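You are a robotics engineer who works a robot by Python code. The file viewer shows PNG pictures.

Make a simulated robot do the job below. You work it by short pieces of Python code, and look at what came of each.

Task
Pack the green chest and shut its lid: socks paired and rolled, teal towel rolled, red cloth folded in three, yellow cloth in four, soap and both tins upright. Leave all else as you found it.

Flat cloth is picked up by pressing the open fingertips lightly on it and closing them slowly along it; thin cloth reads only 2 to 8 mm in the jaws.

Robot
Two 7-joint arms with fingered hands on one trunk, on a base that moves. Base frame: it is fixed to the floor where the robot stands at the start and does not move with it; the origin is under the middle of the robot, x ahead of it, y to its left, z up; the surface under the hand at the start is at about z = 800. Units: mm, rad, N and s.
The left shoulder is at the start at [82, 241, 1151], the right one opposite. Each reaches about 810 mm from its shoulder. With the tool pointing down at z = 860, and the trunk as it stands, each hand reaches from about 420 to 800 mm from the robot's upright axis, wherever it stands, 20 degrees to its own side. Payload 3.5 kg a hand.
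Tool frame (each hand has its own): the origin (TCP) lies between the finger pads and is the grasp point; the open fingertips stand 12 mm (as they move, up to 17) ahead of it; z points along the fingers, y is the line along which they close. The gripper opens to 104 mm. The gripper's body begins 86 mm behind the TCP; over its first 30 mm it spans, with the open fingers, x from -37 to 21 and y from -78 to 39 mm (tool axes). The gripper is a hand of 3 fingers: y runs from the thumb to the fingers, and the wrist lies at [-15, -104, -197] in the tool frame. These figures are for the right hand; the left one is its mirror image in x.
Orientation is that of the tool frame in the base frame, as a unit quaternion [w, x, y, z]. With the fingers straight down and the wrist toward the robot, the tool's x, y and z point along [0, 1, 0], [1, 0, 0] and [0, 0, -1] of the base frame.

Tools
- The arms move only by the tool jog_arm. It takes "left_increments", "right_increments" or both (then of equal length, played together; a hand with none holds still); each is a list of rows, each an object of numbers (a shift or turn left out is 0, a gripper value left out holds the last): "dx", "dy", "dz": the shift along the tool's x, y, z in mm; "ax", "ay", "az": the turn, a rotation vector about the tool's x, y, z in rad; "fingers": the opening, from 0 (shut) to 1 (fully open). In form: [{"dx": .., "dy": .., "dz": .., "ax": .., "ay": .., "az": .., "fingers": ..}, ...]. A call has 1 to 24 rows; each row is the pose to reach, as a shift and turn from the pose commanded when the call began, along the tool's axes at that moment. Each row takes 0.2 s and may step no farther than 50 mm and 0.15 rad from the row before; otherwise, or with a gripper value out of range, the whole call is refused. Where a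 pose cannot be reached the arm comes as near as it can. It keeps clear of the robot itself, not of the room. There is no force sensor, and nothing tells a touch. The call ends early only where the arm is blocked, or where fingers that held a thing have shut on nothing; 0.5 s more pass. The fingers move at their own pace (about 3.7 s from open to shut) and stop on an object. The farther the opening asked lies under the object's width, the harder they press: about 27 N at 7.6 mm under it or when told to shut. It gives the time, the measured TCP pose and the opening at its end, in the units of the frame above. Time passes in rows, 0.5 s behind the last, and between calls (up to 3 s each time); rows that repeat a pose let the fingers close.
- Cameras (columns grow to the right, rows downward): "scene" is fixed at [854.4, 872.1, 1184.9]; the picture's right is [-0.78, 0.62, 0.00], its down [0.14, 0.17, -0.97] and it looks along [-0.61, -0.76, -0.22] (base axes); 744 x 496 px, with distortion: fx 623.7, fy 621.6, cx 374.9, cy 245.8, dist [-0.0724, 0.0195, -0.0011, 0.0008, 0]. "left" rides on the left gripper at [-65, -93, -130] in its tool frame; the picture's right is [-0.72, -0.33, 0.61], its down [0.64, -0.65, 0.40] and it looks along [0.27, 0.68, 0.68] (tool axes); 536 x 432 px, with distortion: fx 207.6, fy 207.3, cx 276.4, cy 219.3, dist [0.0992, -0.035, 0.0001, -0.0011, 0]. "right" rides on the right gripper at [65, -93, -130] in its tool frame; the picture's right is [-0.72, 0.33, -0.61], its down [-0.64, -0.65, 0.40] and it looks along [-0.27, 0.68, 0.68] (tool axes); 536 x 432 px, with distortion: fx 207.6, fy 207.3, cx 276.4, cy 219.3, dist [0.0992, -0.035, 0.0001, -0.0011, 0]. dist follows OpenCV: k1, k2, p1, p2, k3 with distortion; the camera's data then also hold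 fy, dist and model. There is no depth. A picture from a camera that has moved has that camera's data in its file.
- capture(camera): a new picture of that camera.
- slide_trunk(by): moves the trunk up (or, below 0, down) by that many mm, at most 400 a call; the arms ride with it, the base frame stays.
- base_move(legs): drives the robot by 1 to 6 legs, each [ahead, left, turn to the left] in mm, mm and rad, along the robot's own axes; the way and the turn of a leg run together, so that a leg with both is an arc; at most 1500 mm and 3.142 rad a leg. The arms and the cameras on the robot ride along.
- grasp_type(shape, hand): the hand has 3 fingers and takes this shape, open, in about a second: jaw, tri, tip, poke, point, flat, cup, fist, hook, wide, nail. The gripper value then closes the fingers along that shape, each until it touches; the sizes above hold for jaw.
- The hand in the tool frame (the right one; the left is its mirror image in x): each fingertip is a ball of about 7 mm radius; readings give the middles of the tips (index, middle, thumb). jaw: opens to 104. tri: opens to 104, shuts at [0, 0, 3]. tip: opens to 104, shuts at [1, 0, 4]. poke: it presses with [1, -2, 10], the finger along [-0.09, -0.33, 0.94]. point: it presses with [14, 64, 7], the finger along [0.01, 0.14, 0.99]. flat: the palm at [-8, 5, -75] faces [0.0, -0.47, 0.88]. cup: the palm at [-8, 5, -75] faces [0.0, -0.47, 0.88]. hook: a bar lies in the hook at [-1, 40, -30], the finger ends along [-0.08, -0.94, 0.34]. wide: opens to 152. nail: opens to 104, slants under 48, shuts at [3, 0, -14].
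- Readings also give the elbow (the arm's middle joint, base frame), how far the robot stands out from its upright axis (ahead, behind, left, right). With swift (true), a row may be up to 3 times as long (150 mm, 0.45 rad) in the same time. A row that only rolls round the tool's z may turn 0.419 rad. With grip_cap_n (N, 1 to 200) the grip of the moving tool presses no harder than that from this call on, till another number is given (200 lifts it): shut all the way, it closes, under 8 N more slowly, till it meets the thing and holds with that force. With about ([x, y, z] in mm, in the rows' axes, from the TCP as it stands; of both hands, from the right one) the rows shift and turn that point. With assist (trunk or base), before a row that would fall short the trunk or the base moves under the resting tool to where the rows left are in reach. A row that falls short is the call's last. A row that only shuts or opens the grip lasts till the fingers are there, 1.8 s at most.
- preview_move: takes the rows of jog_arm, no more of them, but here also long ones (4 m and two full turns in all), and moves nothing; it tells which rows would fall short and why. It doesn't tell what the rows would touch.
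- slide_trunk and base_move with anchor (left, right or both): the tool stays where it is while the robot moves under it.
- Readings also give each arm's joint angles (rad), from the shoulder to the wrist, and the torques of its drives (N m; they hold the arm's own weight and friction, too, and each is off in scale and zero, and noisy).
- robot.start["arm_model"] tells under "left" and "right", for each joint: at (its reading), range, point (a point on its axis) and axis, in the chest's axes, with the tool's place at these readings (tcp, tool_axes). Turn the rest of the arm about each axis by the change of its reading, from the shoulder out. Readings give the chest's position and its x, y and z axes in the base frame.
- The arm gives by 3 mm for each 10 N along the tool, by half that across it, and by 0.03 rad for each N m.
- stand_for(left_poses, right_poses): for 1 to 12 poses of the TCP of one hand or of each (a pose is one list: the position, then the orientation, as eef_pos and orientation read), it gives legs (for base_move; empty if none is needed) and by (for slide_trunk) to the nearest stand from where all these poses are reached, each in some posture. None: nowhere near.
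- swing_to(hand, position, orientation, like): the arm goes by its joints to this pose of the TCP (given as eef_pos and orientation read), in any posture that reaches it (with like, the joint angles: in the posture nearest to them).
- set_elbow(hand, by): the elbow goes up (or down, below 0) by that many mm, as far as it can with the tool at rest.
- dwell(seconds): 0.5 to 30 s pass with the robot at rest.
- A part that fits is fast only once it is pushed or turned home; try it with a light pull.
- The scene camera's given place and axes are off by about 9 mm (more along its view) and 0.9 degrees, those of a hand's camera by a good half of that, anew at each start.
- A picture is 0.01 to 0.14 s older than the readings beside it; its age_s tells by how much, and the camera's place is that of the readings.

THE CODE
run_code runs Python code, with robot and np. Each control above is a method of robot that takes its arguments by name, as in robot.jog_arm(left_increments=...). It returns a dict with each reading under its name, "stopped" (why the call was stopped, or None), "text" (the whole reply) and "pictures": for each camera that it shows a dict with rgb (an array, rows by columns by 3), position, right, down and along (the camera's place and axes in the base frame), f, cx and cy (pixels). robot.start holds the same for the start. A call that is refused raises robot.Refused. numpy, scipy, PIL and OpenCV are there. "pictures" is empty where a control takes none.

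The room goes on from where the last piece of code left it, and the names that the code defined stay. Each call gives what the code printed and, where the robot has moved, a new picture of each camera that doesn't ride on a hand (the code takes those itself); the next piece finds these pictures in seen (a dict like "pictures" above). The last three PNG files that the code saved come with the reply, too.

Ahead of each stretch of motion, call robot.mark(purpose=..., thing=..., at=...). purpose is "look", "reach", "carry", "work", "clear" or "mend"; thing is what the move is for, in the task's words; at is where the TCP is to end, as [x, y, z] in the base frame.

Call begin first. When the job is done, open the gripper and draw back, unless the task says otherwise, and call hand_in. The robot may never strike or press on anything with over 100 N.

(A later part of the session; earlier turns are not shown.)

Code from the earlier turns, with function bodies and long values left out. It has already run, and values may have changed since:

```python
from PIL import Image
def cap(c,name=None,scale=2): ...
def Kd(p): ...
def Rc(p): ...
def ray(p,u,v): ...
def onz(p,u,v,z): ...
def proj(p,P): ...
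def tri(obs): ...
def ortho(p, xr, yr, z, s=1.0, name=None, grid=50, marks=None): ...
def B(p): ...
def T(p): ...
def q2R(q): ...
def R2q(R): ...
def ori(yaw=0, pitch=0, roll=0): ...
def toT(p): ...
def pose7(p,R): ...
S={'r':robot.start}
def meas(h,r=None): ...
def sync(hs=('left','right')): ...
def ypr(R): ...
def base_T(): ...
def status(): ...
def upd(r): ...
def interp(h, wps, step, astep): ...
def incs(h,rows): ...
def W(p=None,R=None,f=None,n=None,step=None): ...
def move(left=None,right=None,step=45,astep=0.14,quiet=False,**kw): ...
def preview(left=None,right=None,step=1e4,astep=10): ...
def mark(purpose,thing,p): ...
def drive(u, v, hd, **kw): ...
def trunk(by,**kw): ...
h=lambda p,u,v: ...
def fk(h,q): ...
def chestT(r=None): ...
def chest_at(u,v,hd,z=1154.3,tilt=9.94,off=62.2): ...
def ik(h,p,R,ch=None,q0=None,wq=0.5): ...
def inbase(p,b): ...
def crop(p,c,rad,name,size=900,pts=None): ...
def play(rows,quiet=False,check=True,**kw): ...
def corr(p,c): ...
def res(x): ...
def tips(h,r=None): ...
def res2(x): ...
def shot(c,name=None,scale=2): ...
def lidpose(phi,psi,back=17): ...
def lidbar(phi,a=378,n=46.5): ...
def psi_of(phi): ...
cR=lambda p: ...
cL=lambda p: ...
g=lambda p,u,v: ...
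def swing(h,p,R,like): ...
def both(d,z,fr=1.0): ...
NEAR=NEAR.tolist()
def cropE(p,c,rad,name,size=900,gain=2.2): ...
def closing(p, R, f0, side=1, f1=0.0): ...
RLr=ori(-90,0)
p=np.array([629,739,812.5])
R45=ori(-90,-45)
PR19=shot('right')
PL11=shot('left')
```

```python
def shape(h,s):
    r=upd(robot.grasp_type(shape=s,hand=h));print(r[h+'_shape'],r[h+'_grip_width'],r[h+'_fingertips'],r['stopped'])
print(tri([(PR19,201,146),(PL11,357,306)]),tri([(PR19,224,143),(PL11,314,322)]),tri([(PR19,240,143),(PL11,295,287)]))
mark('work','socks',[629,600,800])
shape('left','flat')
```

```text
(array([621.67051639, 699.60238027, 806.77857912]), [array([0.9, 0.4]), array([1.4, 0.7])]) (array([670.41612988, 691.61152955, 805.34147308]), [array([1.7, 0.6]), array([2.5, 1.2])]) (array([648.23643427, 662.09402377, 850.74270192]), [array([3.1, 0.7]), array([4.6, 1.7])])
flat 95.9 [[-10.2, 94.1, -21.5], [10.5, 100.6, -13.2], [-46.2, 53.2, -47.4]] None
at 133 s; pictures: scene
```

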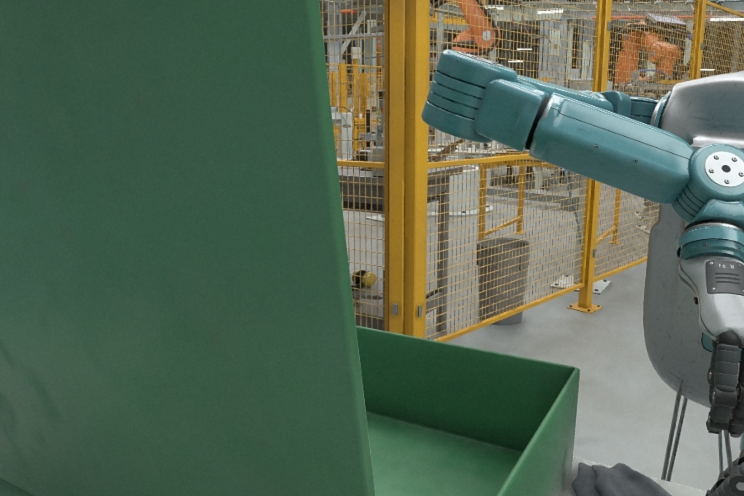

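```python
def at(pt,R,loc): return np.array(pt,float)-R@np.array(loc,float)
Rf=ori(-90,22);TIPL=[0,100,-17]
move(left=[W(at([630,600,900],ori(-90,5),TIPL),ori(-90,5)),W(at([632,648,865],Rf,TIPL),Rf)])
print(S['r']['left_fingertips'],tips('left').round(1))
PR19=shot('right','a.png');PL11=shot('left','b.png')
```

```text
t 135.3 stopped None base [125.  632.1 -12.7] chest [ 184.  618. 1156.] trunk [-251.0, 504.0]
  left [631.9 734.5 812. ] [-90.   22.2   0.1] w 0.0 err [-0.1  0.1  0.2] elb [ 448. 1067. 1068.] q [ 1.18  1.11 -1.47  1.63  2.47 -0.7  -1.55]
  right [489.8 539.4 914.8] [11.9  0.3 -0.1] w 41.3 err [-0.2 -0.6 -0.2] elb [ 413.  240. 1203.] q [ 1.95  0.34 -1.92  2.36 -2.31  1.31 -1.38]
[[-10.7, 96.2, -23.9], [10.4, 105.5, -19.6], [-40.5, 57.2, -47.4]] [[621.2 654.5 870.5]
 [642.3 644.2 870.1]
 [591.4 699.4 877.5]]
at 135 s; pictures: scene, a.png, b.png
```

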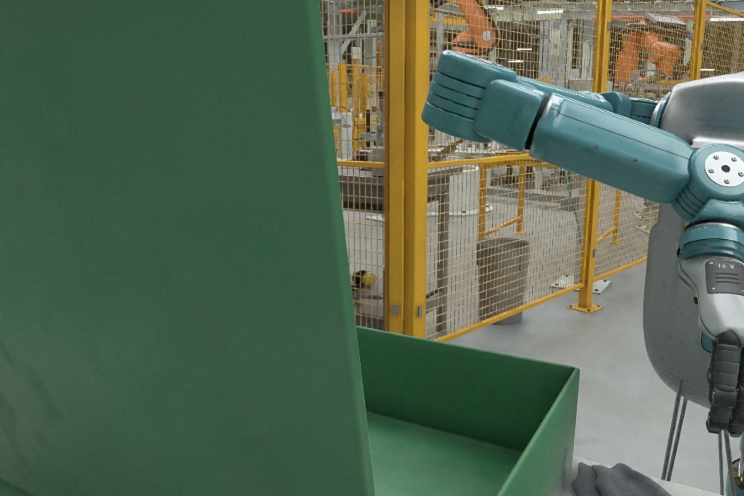

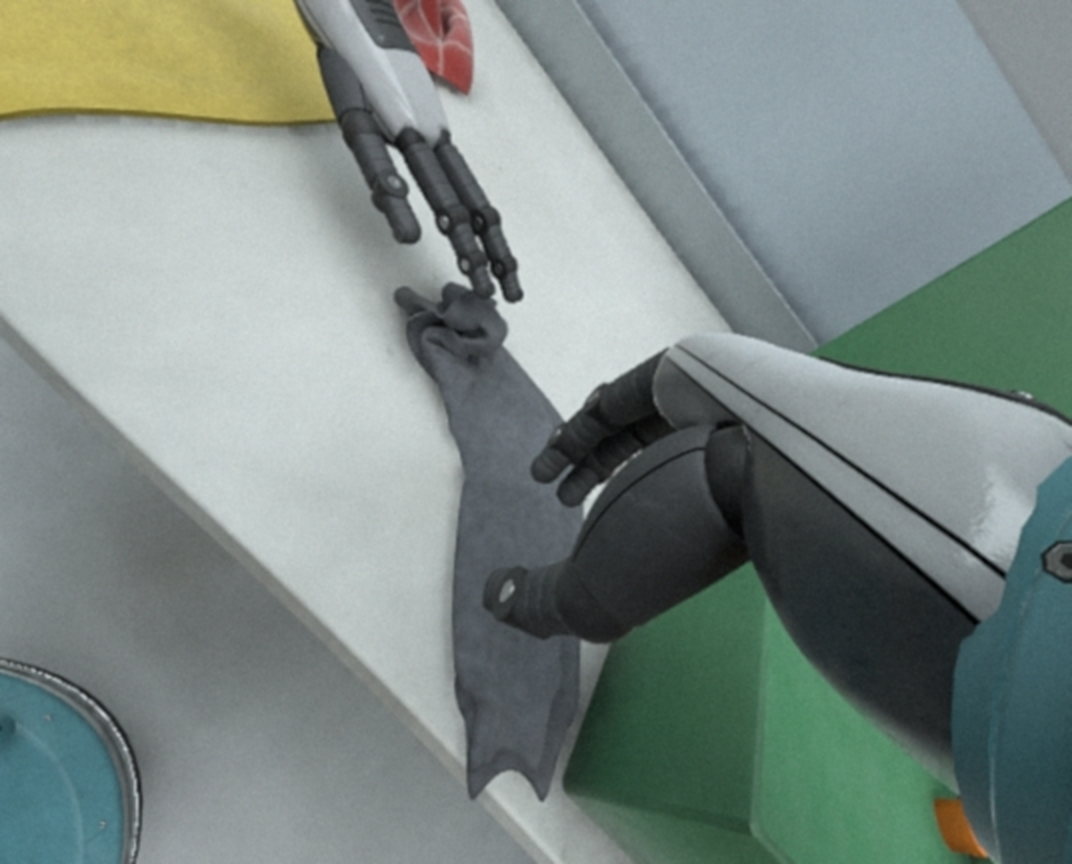

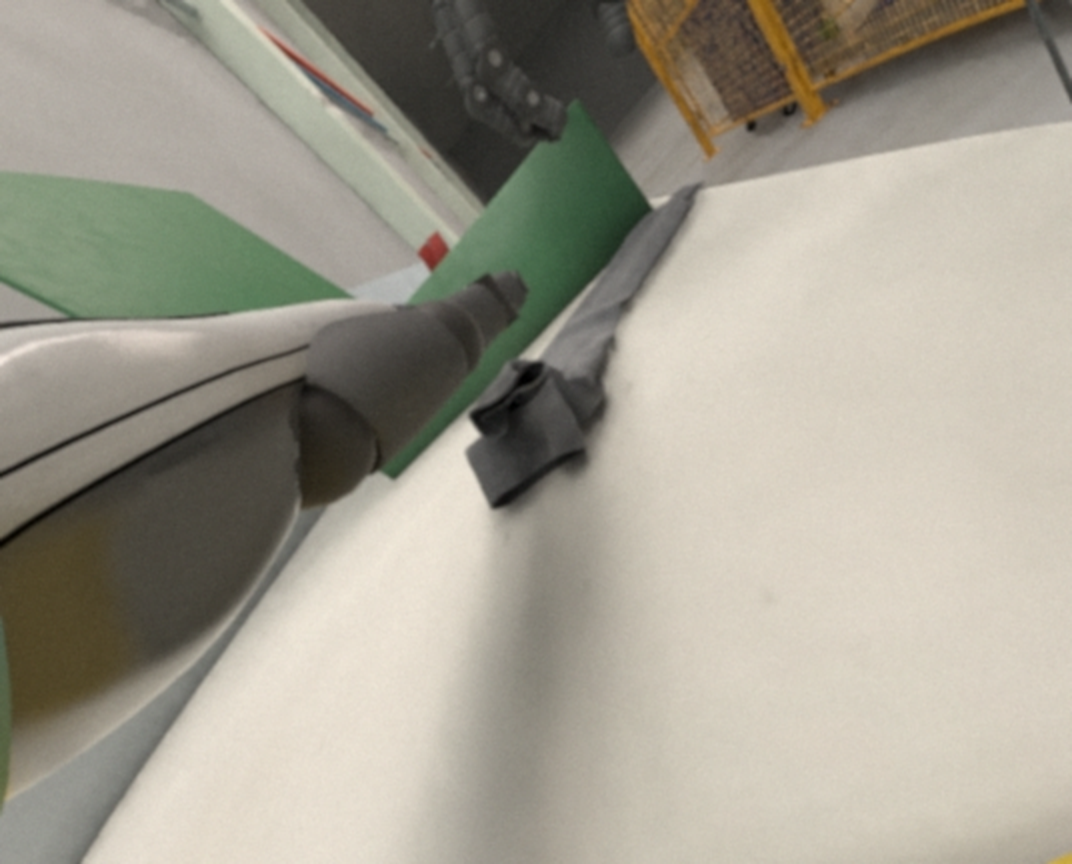

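```python
TIPL=[0,101,-21.7]
cropE(PL11,(265,215),50,'a.png',gain=1.8)
move(left=[W(at([636,662,850],Rf,TIPL),Rf,n=1),W(at([636,660,828],Rf,TIPL),Rf,n=2),W(at([636,615,826],Rf,TIPL),Rf,n=4)])
PR19=shot('right');PL11=shot('left');cropE(PR19,[630,640,815],70,'b.png',gain=1.6);cropE(PL11,(265,215),60,'c.png',gain=1.8)
```

```text
t 137.0 stopped None base [125.  632.2 -12.7] chest [ 184.  618. 1156.] trunk [-251.0, 504.0]
  left [635.4 699.5 768.5] [-90.   22.1   0.1] w 0.0 err [-0.6 -1.   0.5] elb [ 463. 1038. 1036.] q [ 1.09  0.96 -1.45  1.51  2.44 -0.66 -1.58]
  right [489.8 539.5 914.7] [11.9  0.3 -0.1] w 41.3 err [-0.2 -0.5 -0.3] elb [ 413.  240. 1203.] q [ 1.95  0.34 -1.92  2.36 -2.31  1.31 -1.38]
at 137 s; pictures: scene, a.png, b.png, c.png
```

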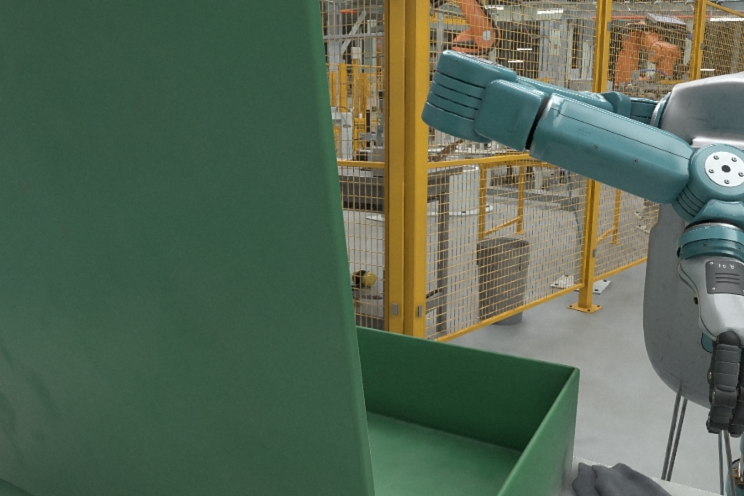

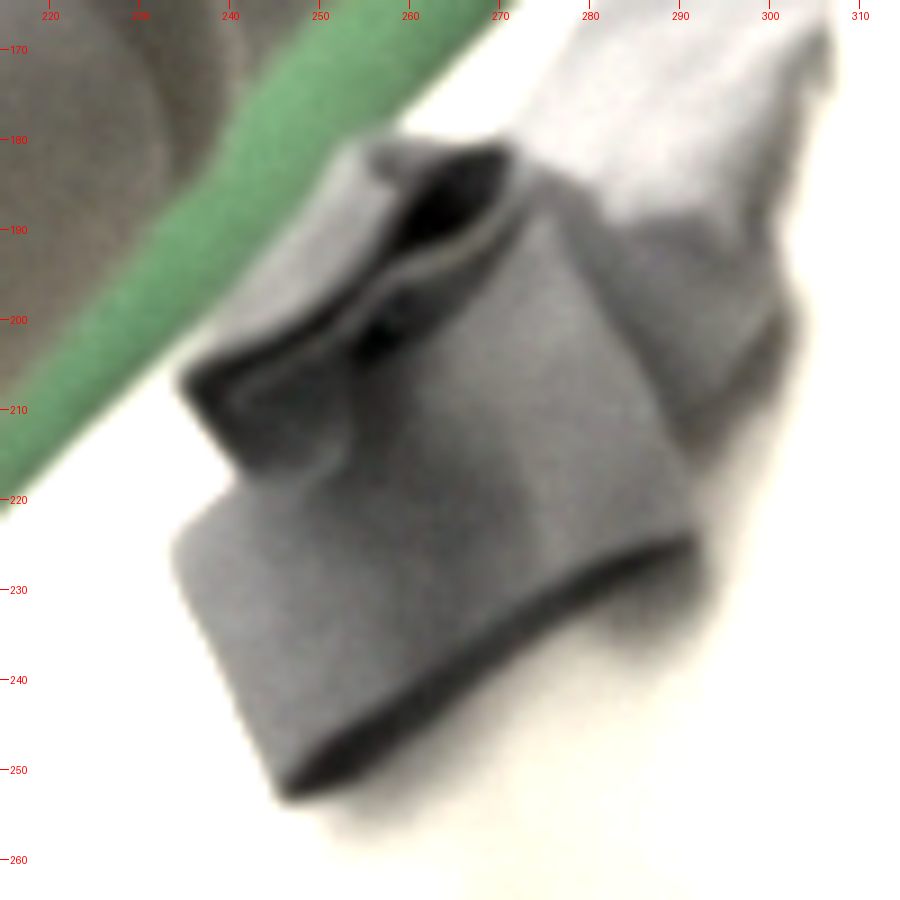

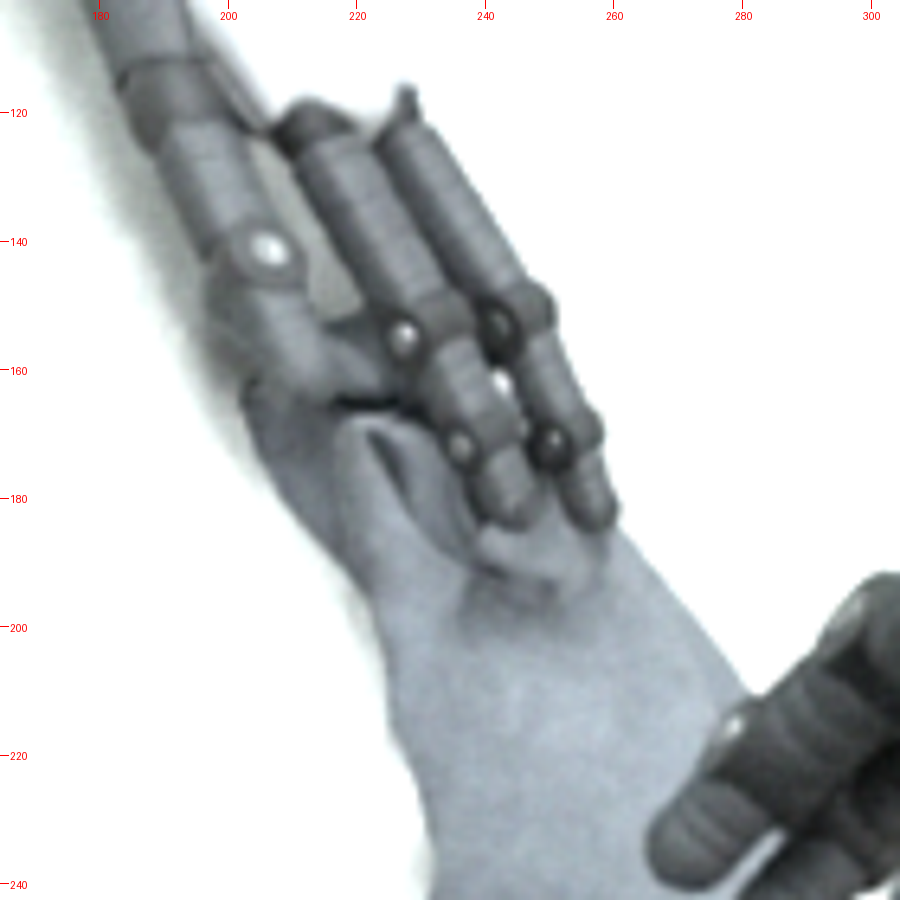

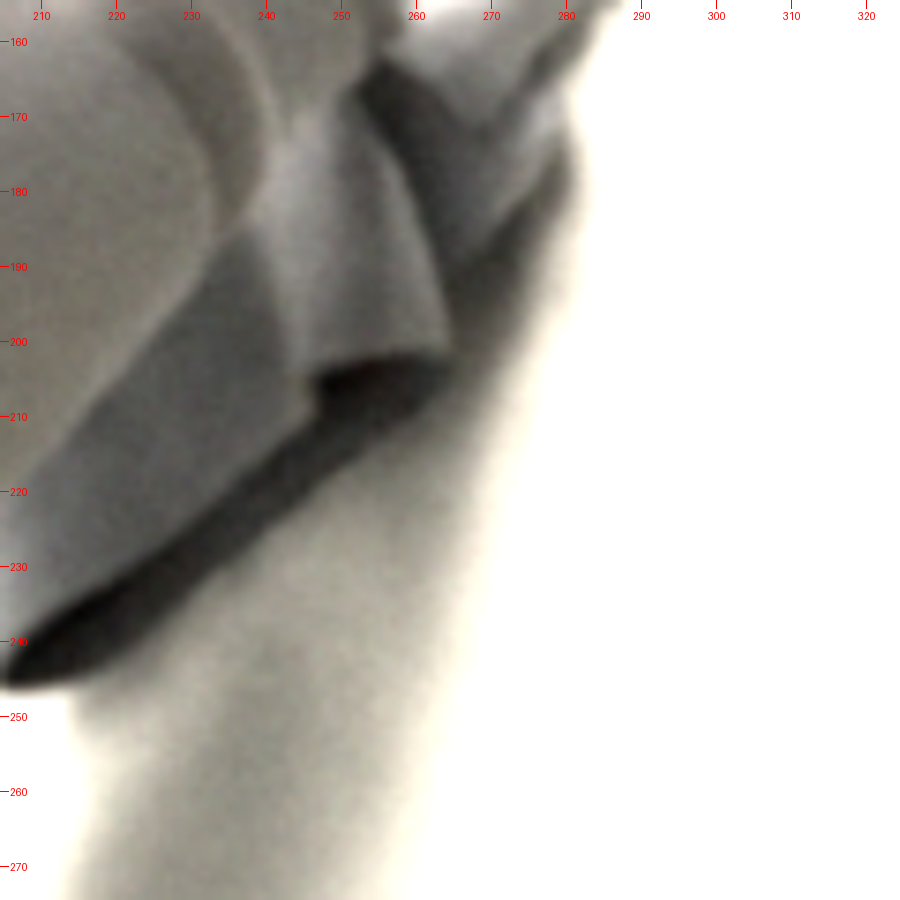

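```python
move(left=[W(at([636,620,850],Rf,TIPL),Rf,n=1),W([632,660,890],ori(-90,5),n=4)],quiet=True)
shape('left','jaw')
PR19=shot('right');PL11=shot('left');cropE(PR19,[630,650,815],60,'a.png',gain=1.6);cropE(PL11,[630,650,815],80,'b.png',gain=1.6)
ortho(PL11,(540,740),(540,760),812,4,'c.png',20);
```

```text
jaw 99.8 [[-6.5, 59.8, 1.8], [10.6, 62.2, 3.8], [-10.9, -52.2, 4.4]] None
at 139 s; pictures: scene, a.png, b.png, c.png
```

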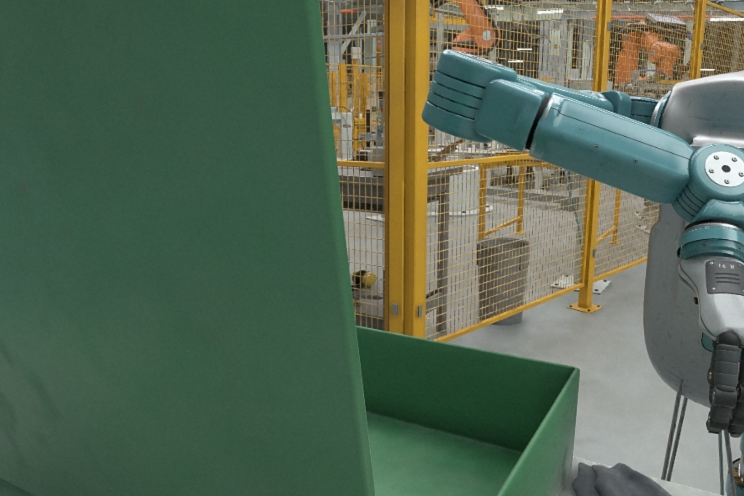

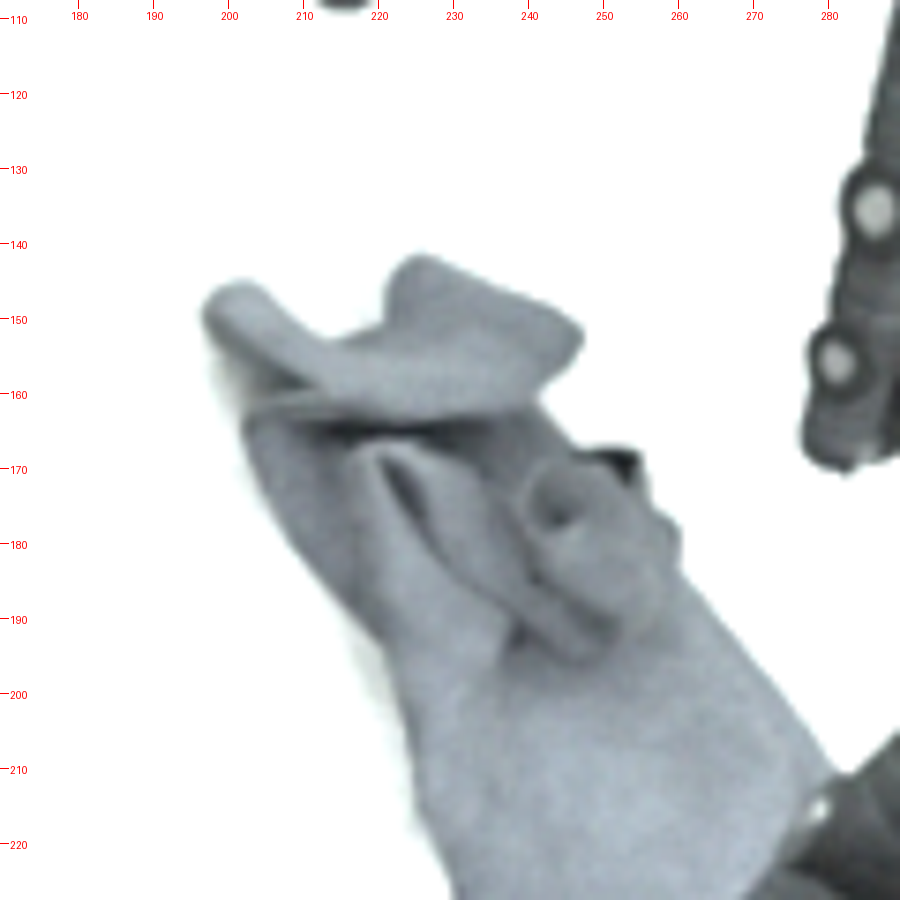

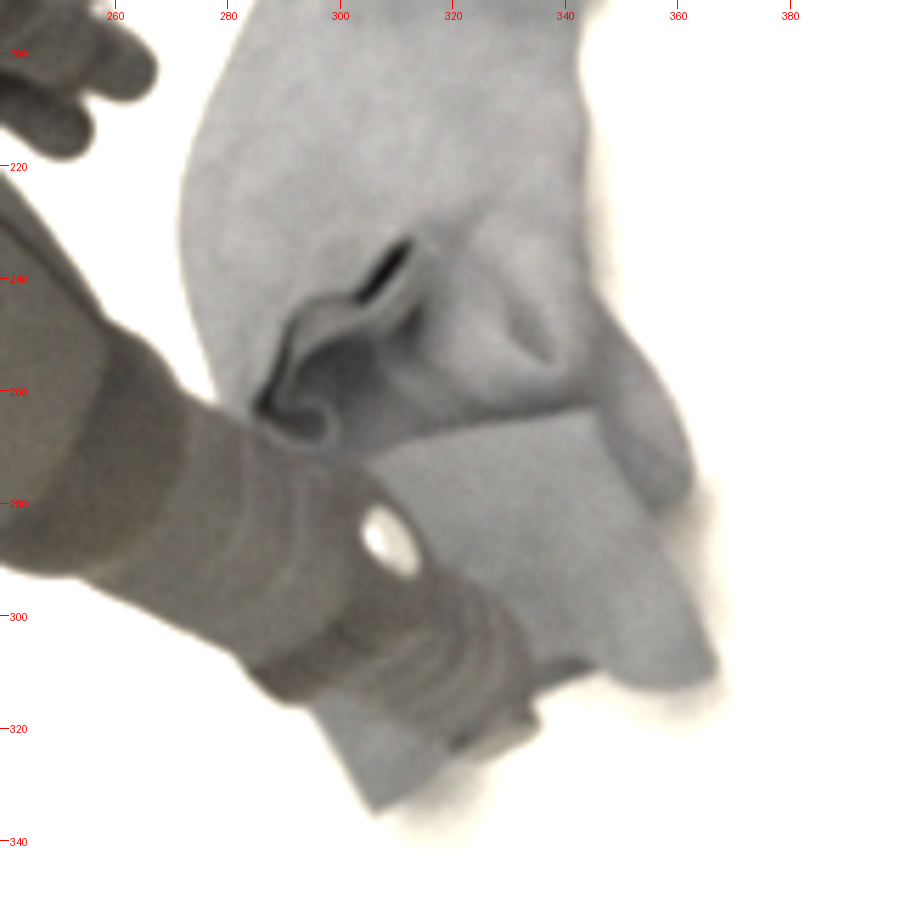

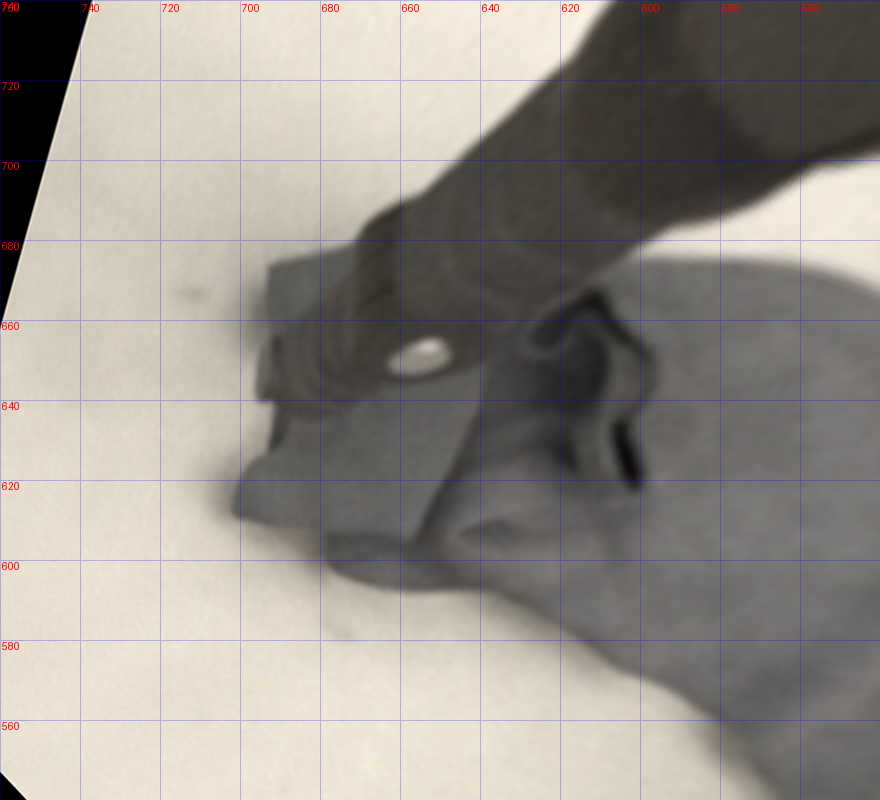

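```python
def thumb_at(pt,R,f): return at(pt,R,[0,-(8+52*f),2.5])
def fing_at(pt,R,f): return at(pt,R,[0,7+52*f,3.7])
wps=[W(thumb_at([636,709,845],ori(-90,8),1),ori(-90,8),f=1,n=2),W(thumb_at([636,709,810.5],ori(-90,8),1),ori(-90,8),n=2)]
n=16
for i in range(1,n+1):
    t=i/n;f=1-0.8*t;R=ori(-90,8+12*t)
    wps.append(W(thumb_at([636,709-30*min(1,t*1.4),810.5],R,f),R,f=f,n=1))
move(left=wps,grip_cap_n=6)
PR19=shot('right');PL11=shot('left');cropE(PR19,[630,650,815],60,'a.png',gain=1.6);cropE(PL11,[630,650,815],80,'b.png',gain=1.6)
```

```text
t 144.0 stopped None base [125.  632.2 -12.7] chest [ 184.  618. 1156.] trunk [-251.0, 504.0]
  left [635.9 662.6 819.7] [-90.   20.   -0.2] w 22.2 err [-0.1 -0.   0.6] elb [ 481. 1030. 1061.] q [ 1.25  0.95 -1.5   1.65  2.24 -0.6  -1.25]
  right [489.8 539.5 914.7] [11.9  0.3 -0.1] w 41.3 err [-0.2 -0.5 -0.3] elb [ 413.  240. 1203.] q [ 1.95  0.34 -1.92  2.36 -2.31  1.31 -1.38]
at 144 s; pictures: scene, a.png, b.png
```

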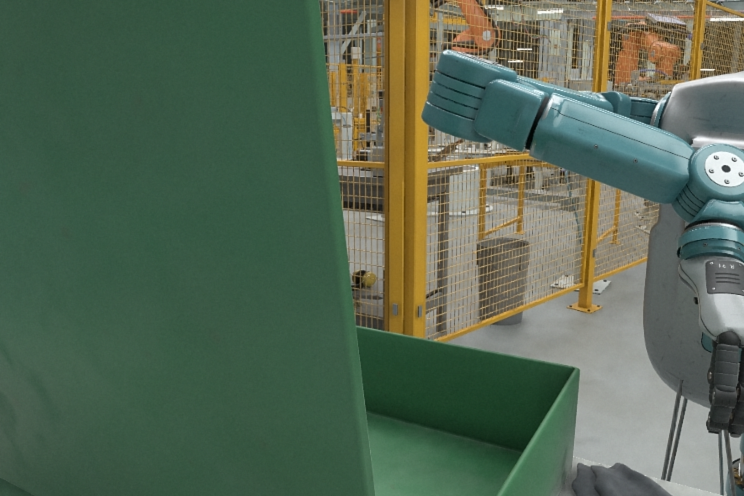

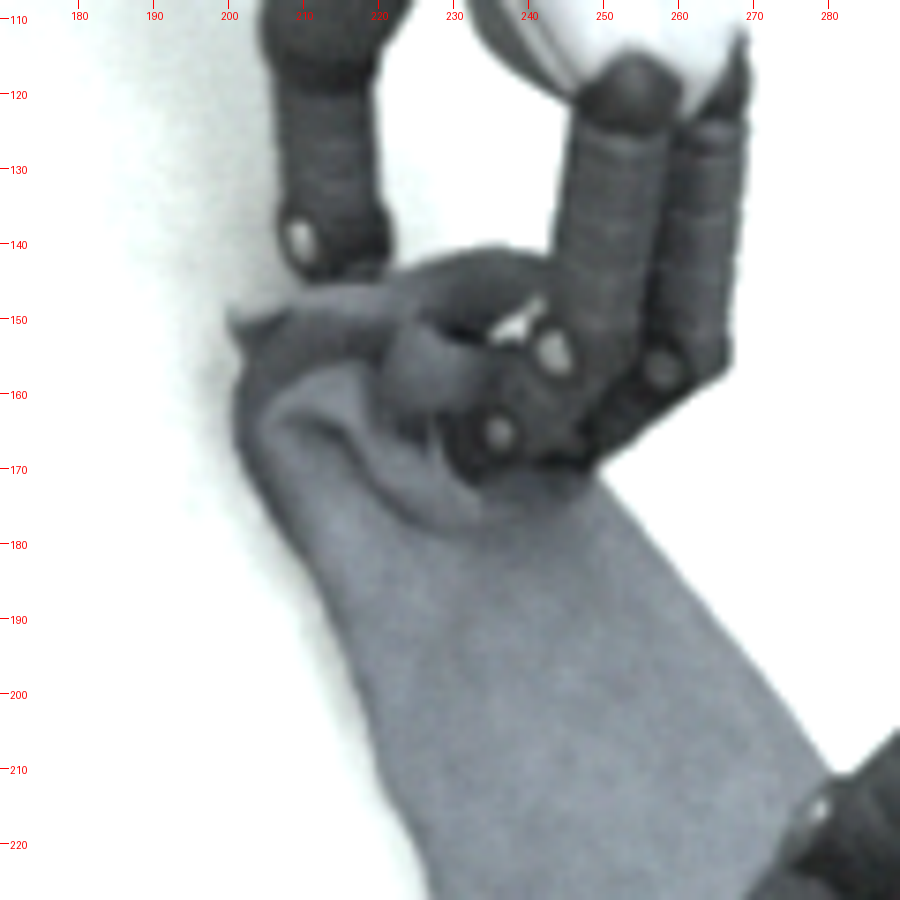

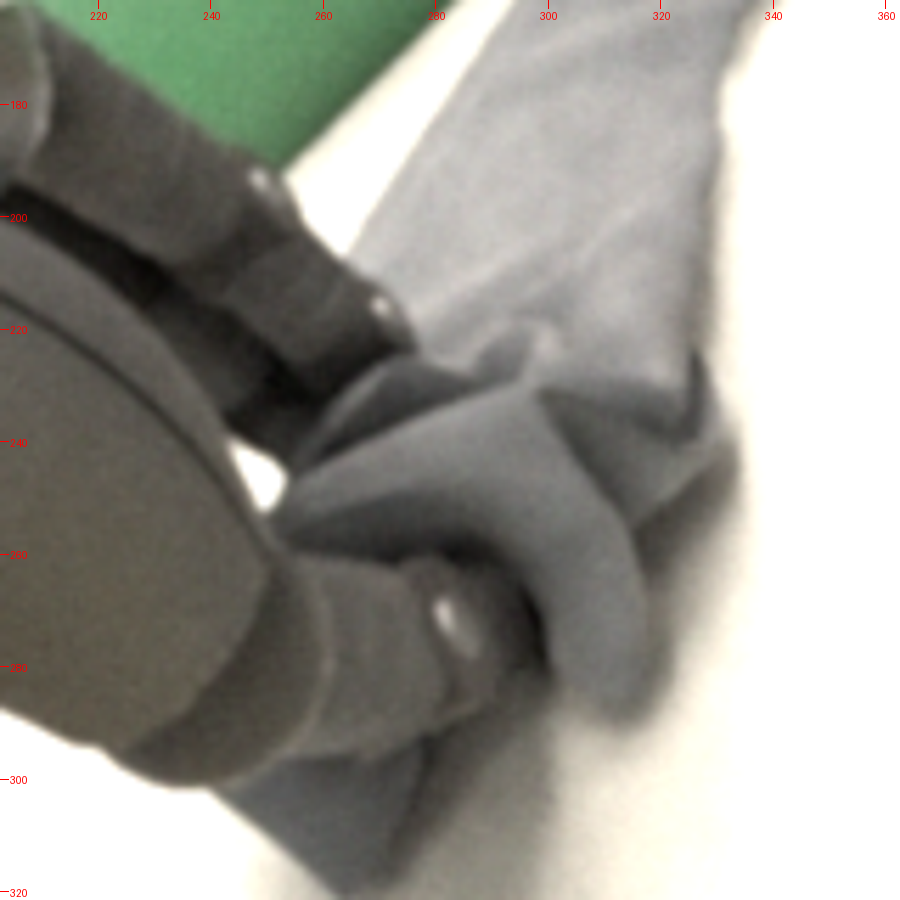

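```python
move(left=[W([636,664,820],ori(-90,20),f=0.12,n=2),W([636,658,830],ori(-90,-10),n=4),W([636,645,832],ori(-90,-35),n=4),W([636,636,828],ori(-90,-52),n=3)])
PR19=shot('right');PL11=shot('left');cropE(PR19,[630,650,815],60,'a.png',gain=1.6);cropE(PL11,[630,650,815],80,'b.png',gain=1.6)
```

```text
t 147.8 stopped None base [125.  632.2 -12.7] chest [ 184.  618. 1156.] trunk [-251.0, 504.0]
  left [635.4 636.1 828.9] [-90.1 -51.9  -0.3] w 12.9 err [-0.6  0.1  0.9] elb [ 552.  780. 1147.] q [ 1.77  0.09 -2.07  1.2   1.72 -1.38 -0.26]
  right [489.7 539.8 914.8] [11.9  0.3 -0.2] w 41.3 err [-0.3 -0.2 -0.2] elb [ 413.  240. 1203.] q [ 1.95  0.34 -1.92  2.36 -2.31  1.31 -1.38]
at 148 s; pictures: scene, a.png, b.png
```

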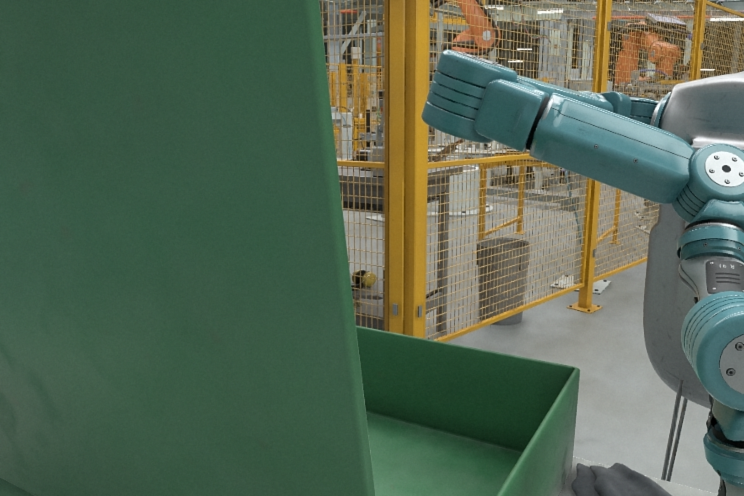

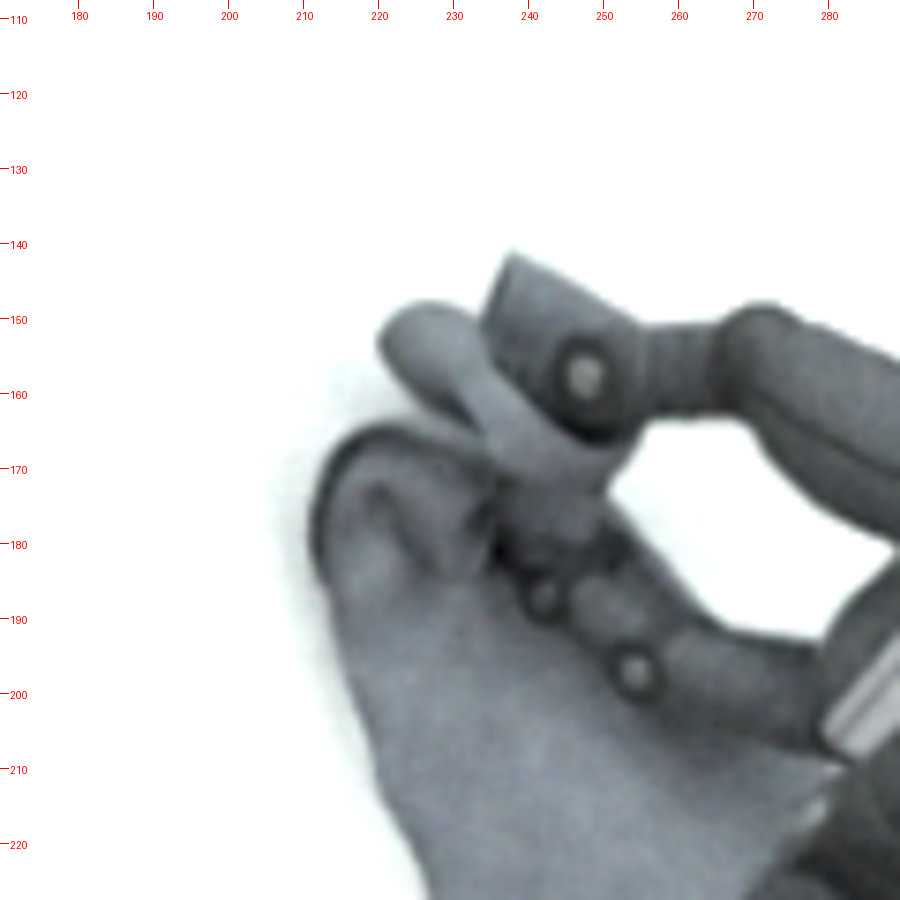

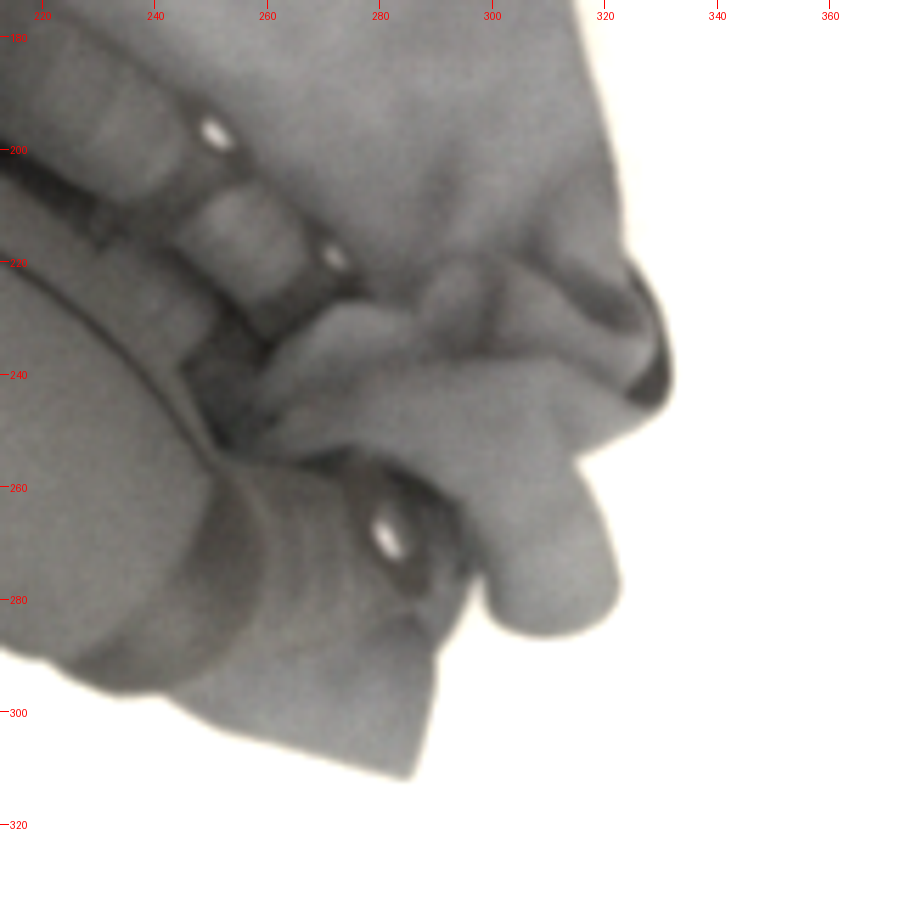

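```python
R40=ori(-92,-38)
move(left=[W([634,615,830],ori(-91,-45),n=2),W([632,598,824],R40,n=2),W([632,597,828],R40,f=0.32,n=3),W([632,585,862],R40,n=2),W([632,625,895],ori(-95,0),f=0.55,n=5)])
PR19=shot('right');PL11=shot('left');cropE(PR19,[625,620,815],60,'a.png',gain=1.6);cropE(PL11,[625,620,815],80,'b.png',gain=1.6)
ortho(PL11,(500,740),(480,720),812,4,'c.png',20);
```

```text
t 151.3 stopped None base [125.  632.1 -12.7] chest [ 184.  618. 1156.] trunk [-251.0, 504.0]
  left [631.6 624.9 895.2] [-95.2   0.1   0.1] w 55.0 err [-0.4 -0.1  0.2] elb [ 532.  974. 1141.] q [ 1.71  0.75 -1.72  1.73  1.88 -0.84 -0.62]
  right [489.9 539.4 914.7] [11.9  0.3 -0.1] w 41.3 err [-0.1 -0.6 -0.3] elb [ 413.  240. 1203.] q [ 1.95  0.34 -1.92  2.36 -2.31  1.31 -1.38]
at 151 s; pictures: scene, a.png, b.png, c.png
```

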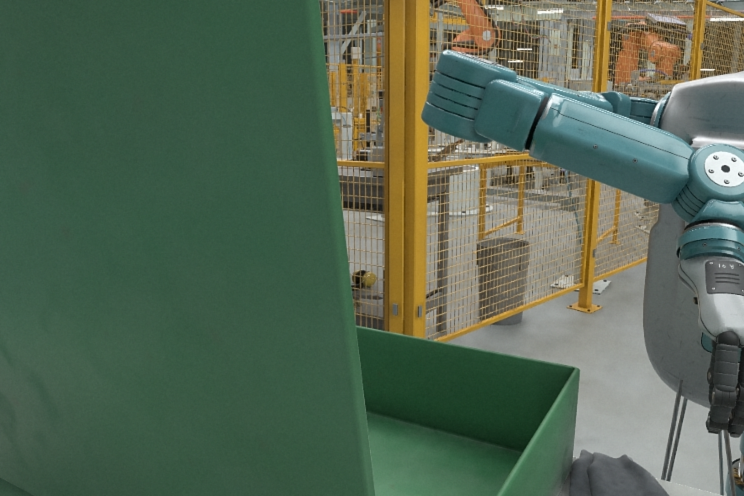

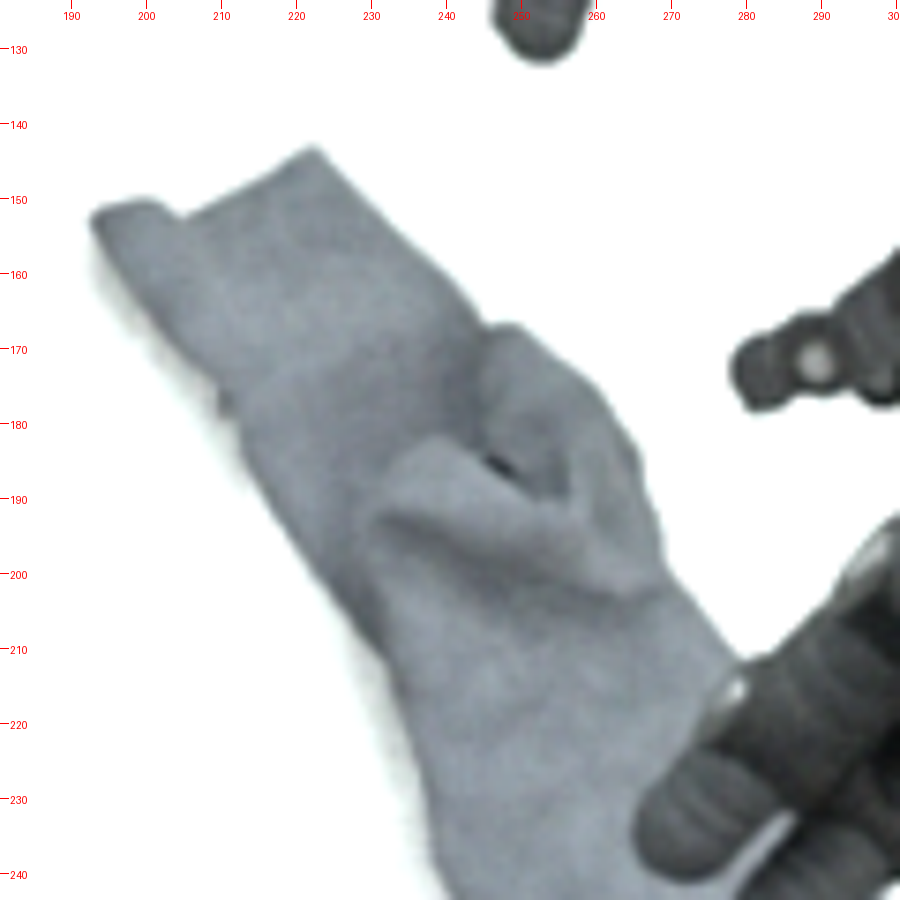

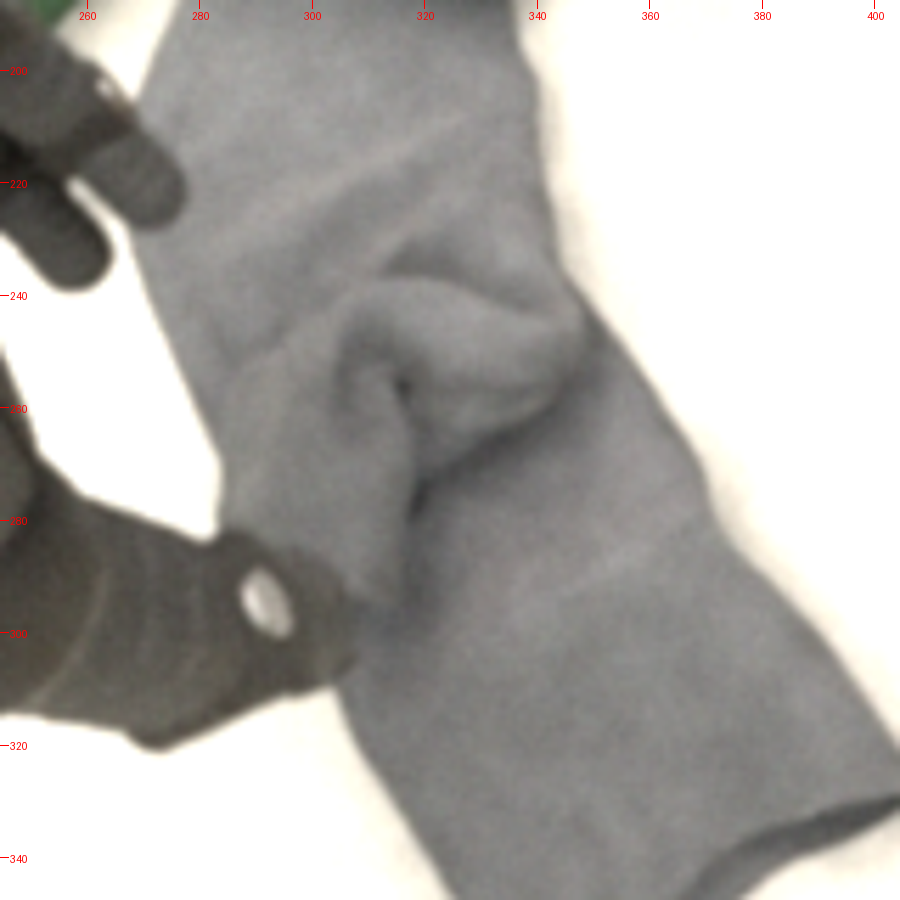

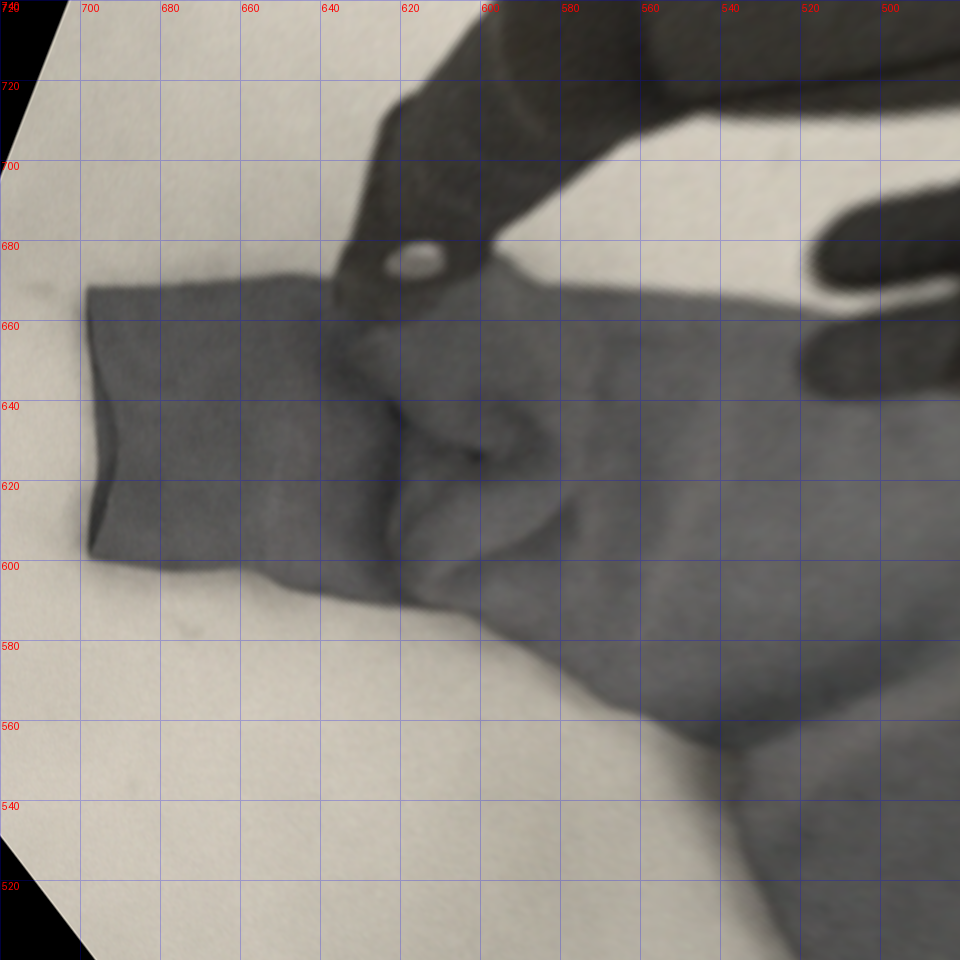

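```python
ortho(PR19,(400,750),(370,750),804,2.6,'a.png',25);
cropE(PR19,[490,450,810],75,'b.png',gain=1.6);PS2=shot('scene');cropE(PS2,(620,456),40,'c.png',gain=1.6)
```

```text
at 151 s; pictures: a.png, b.png, c.png
```

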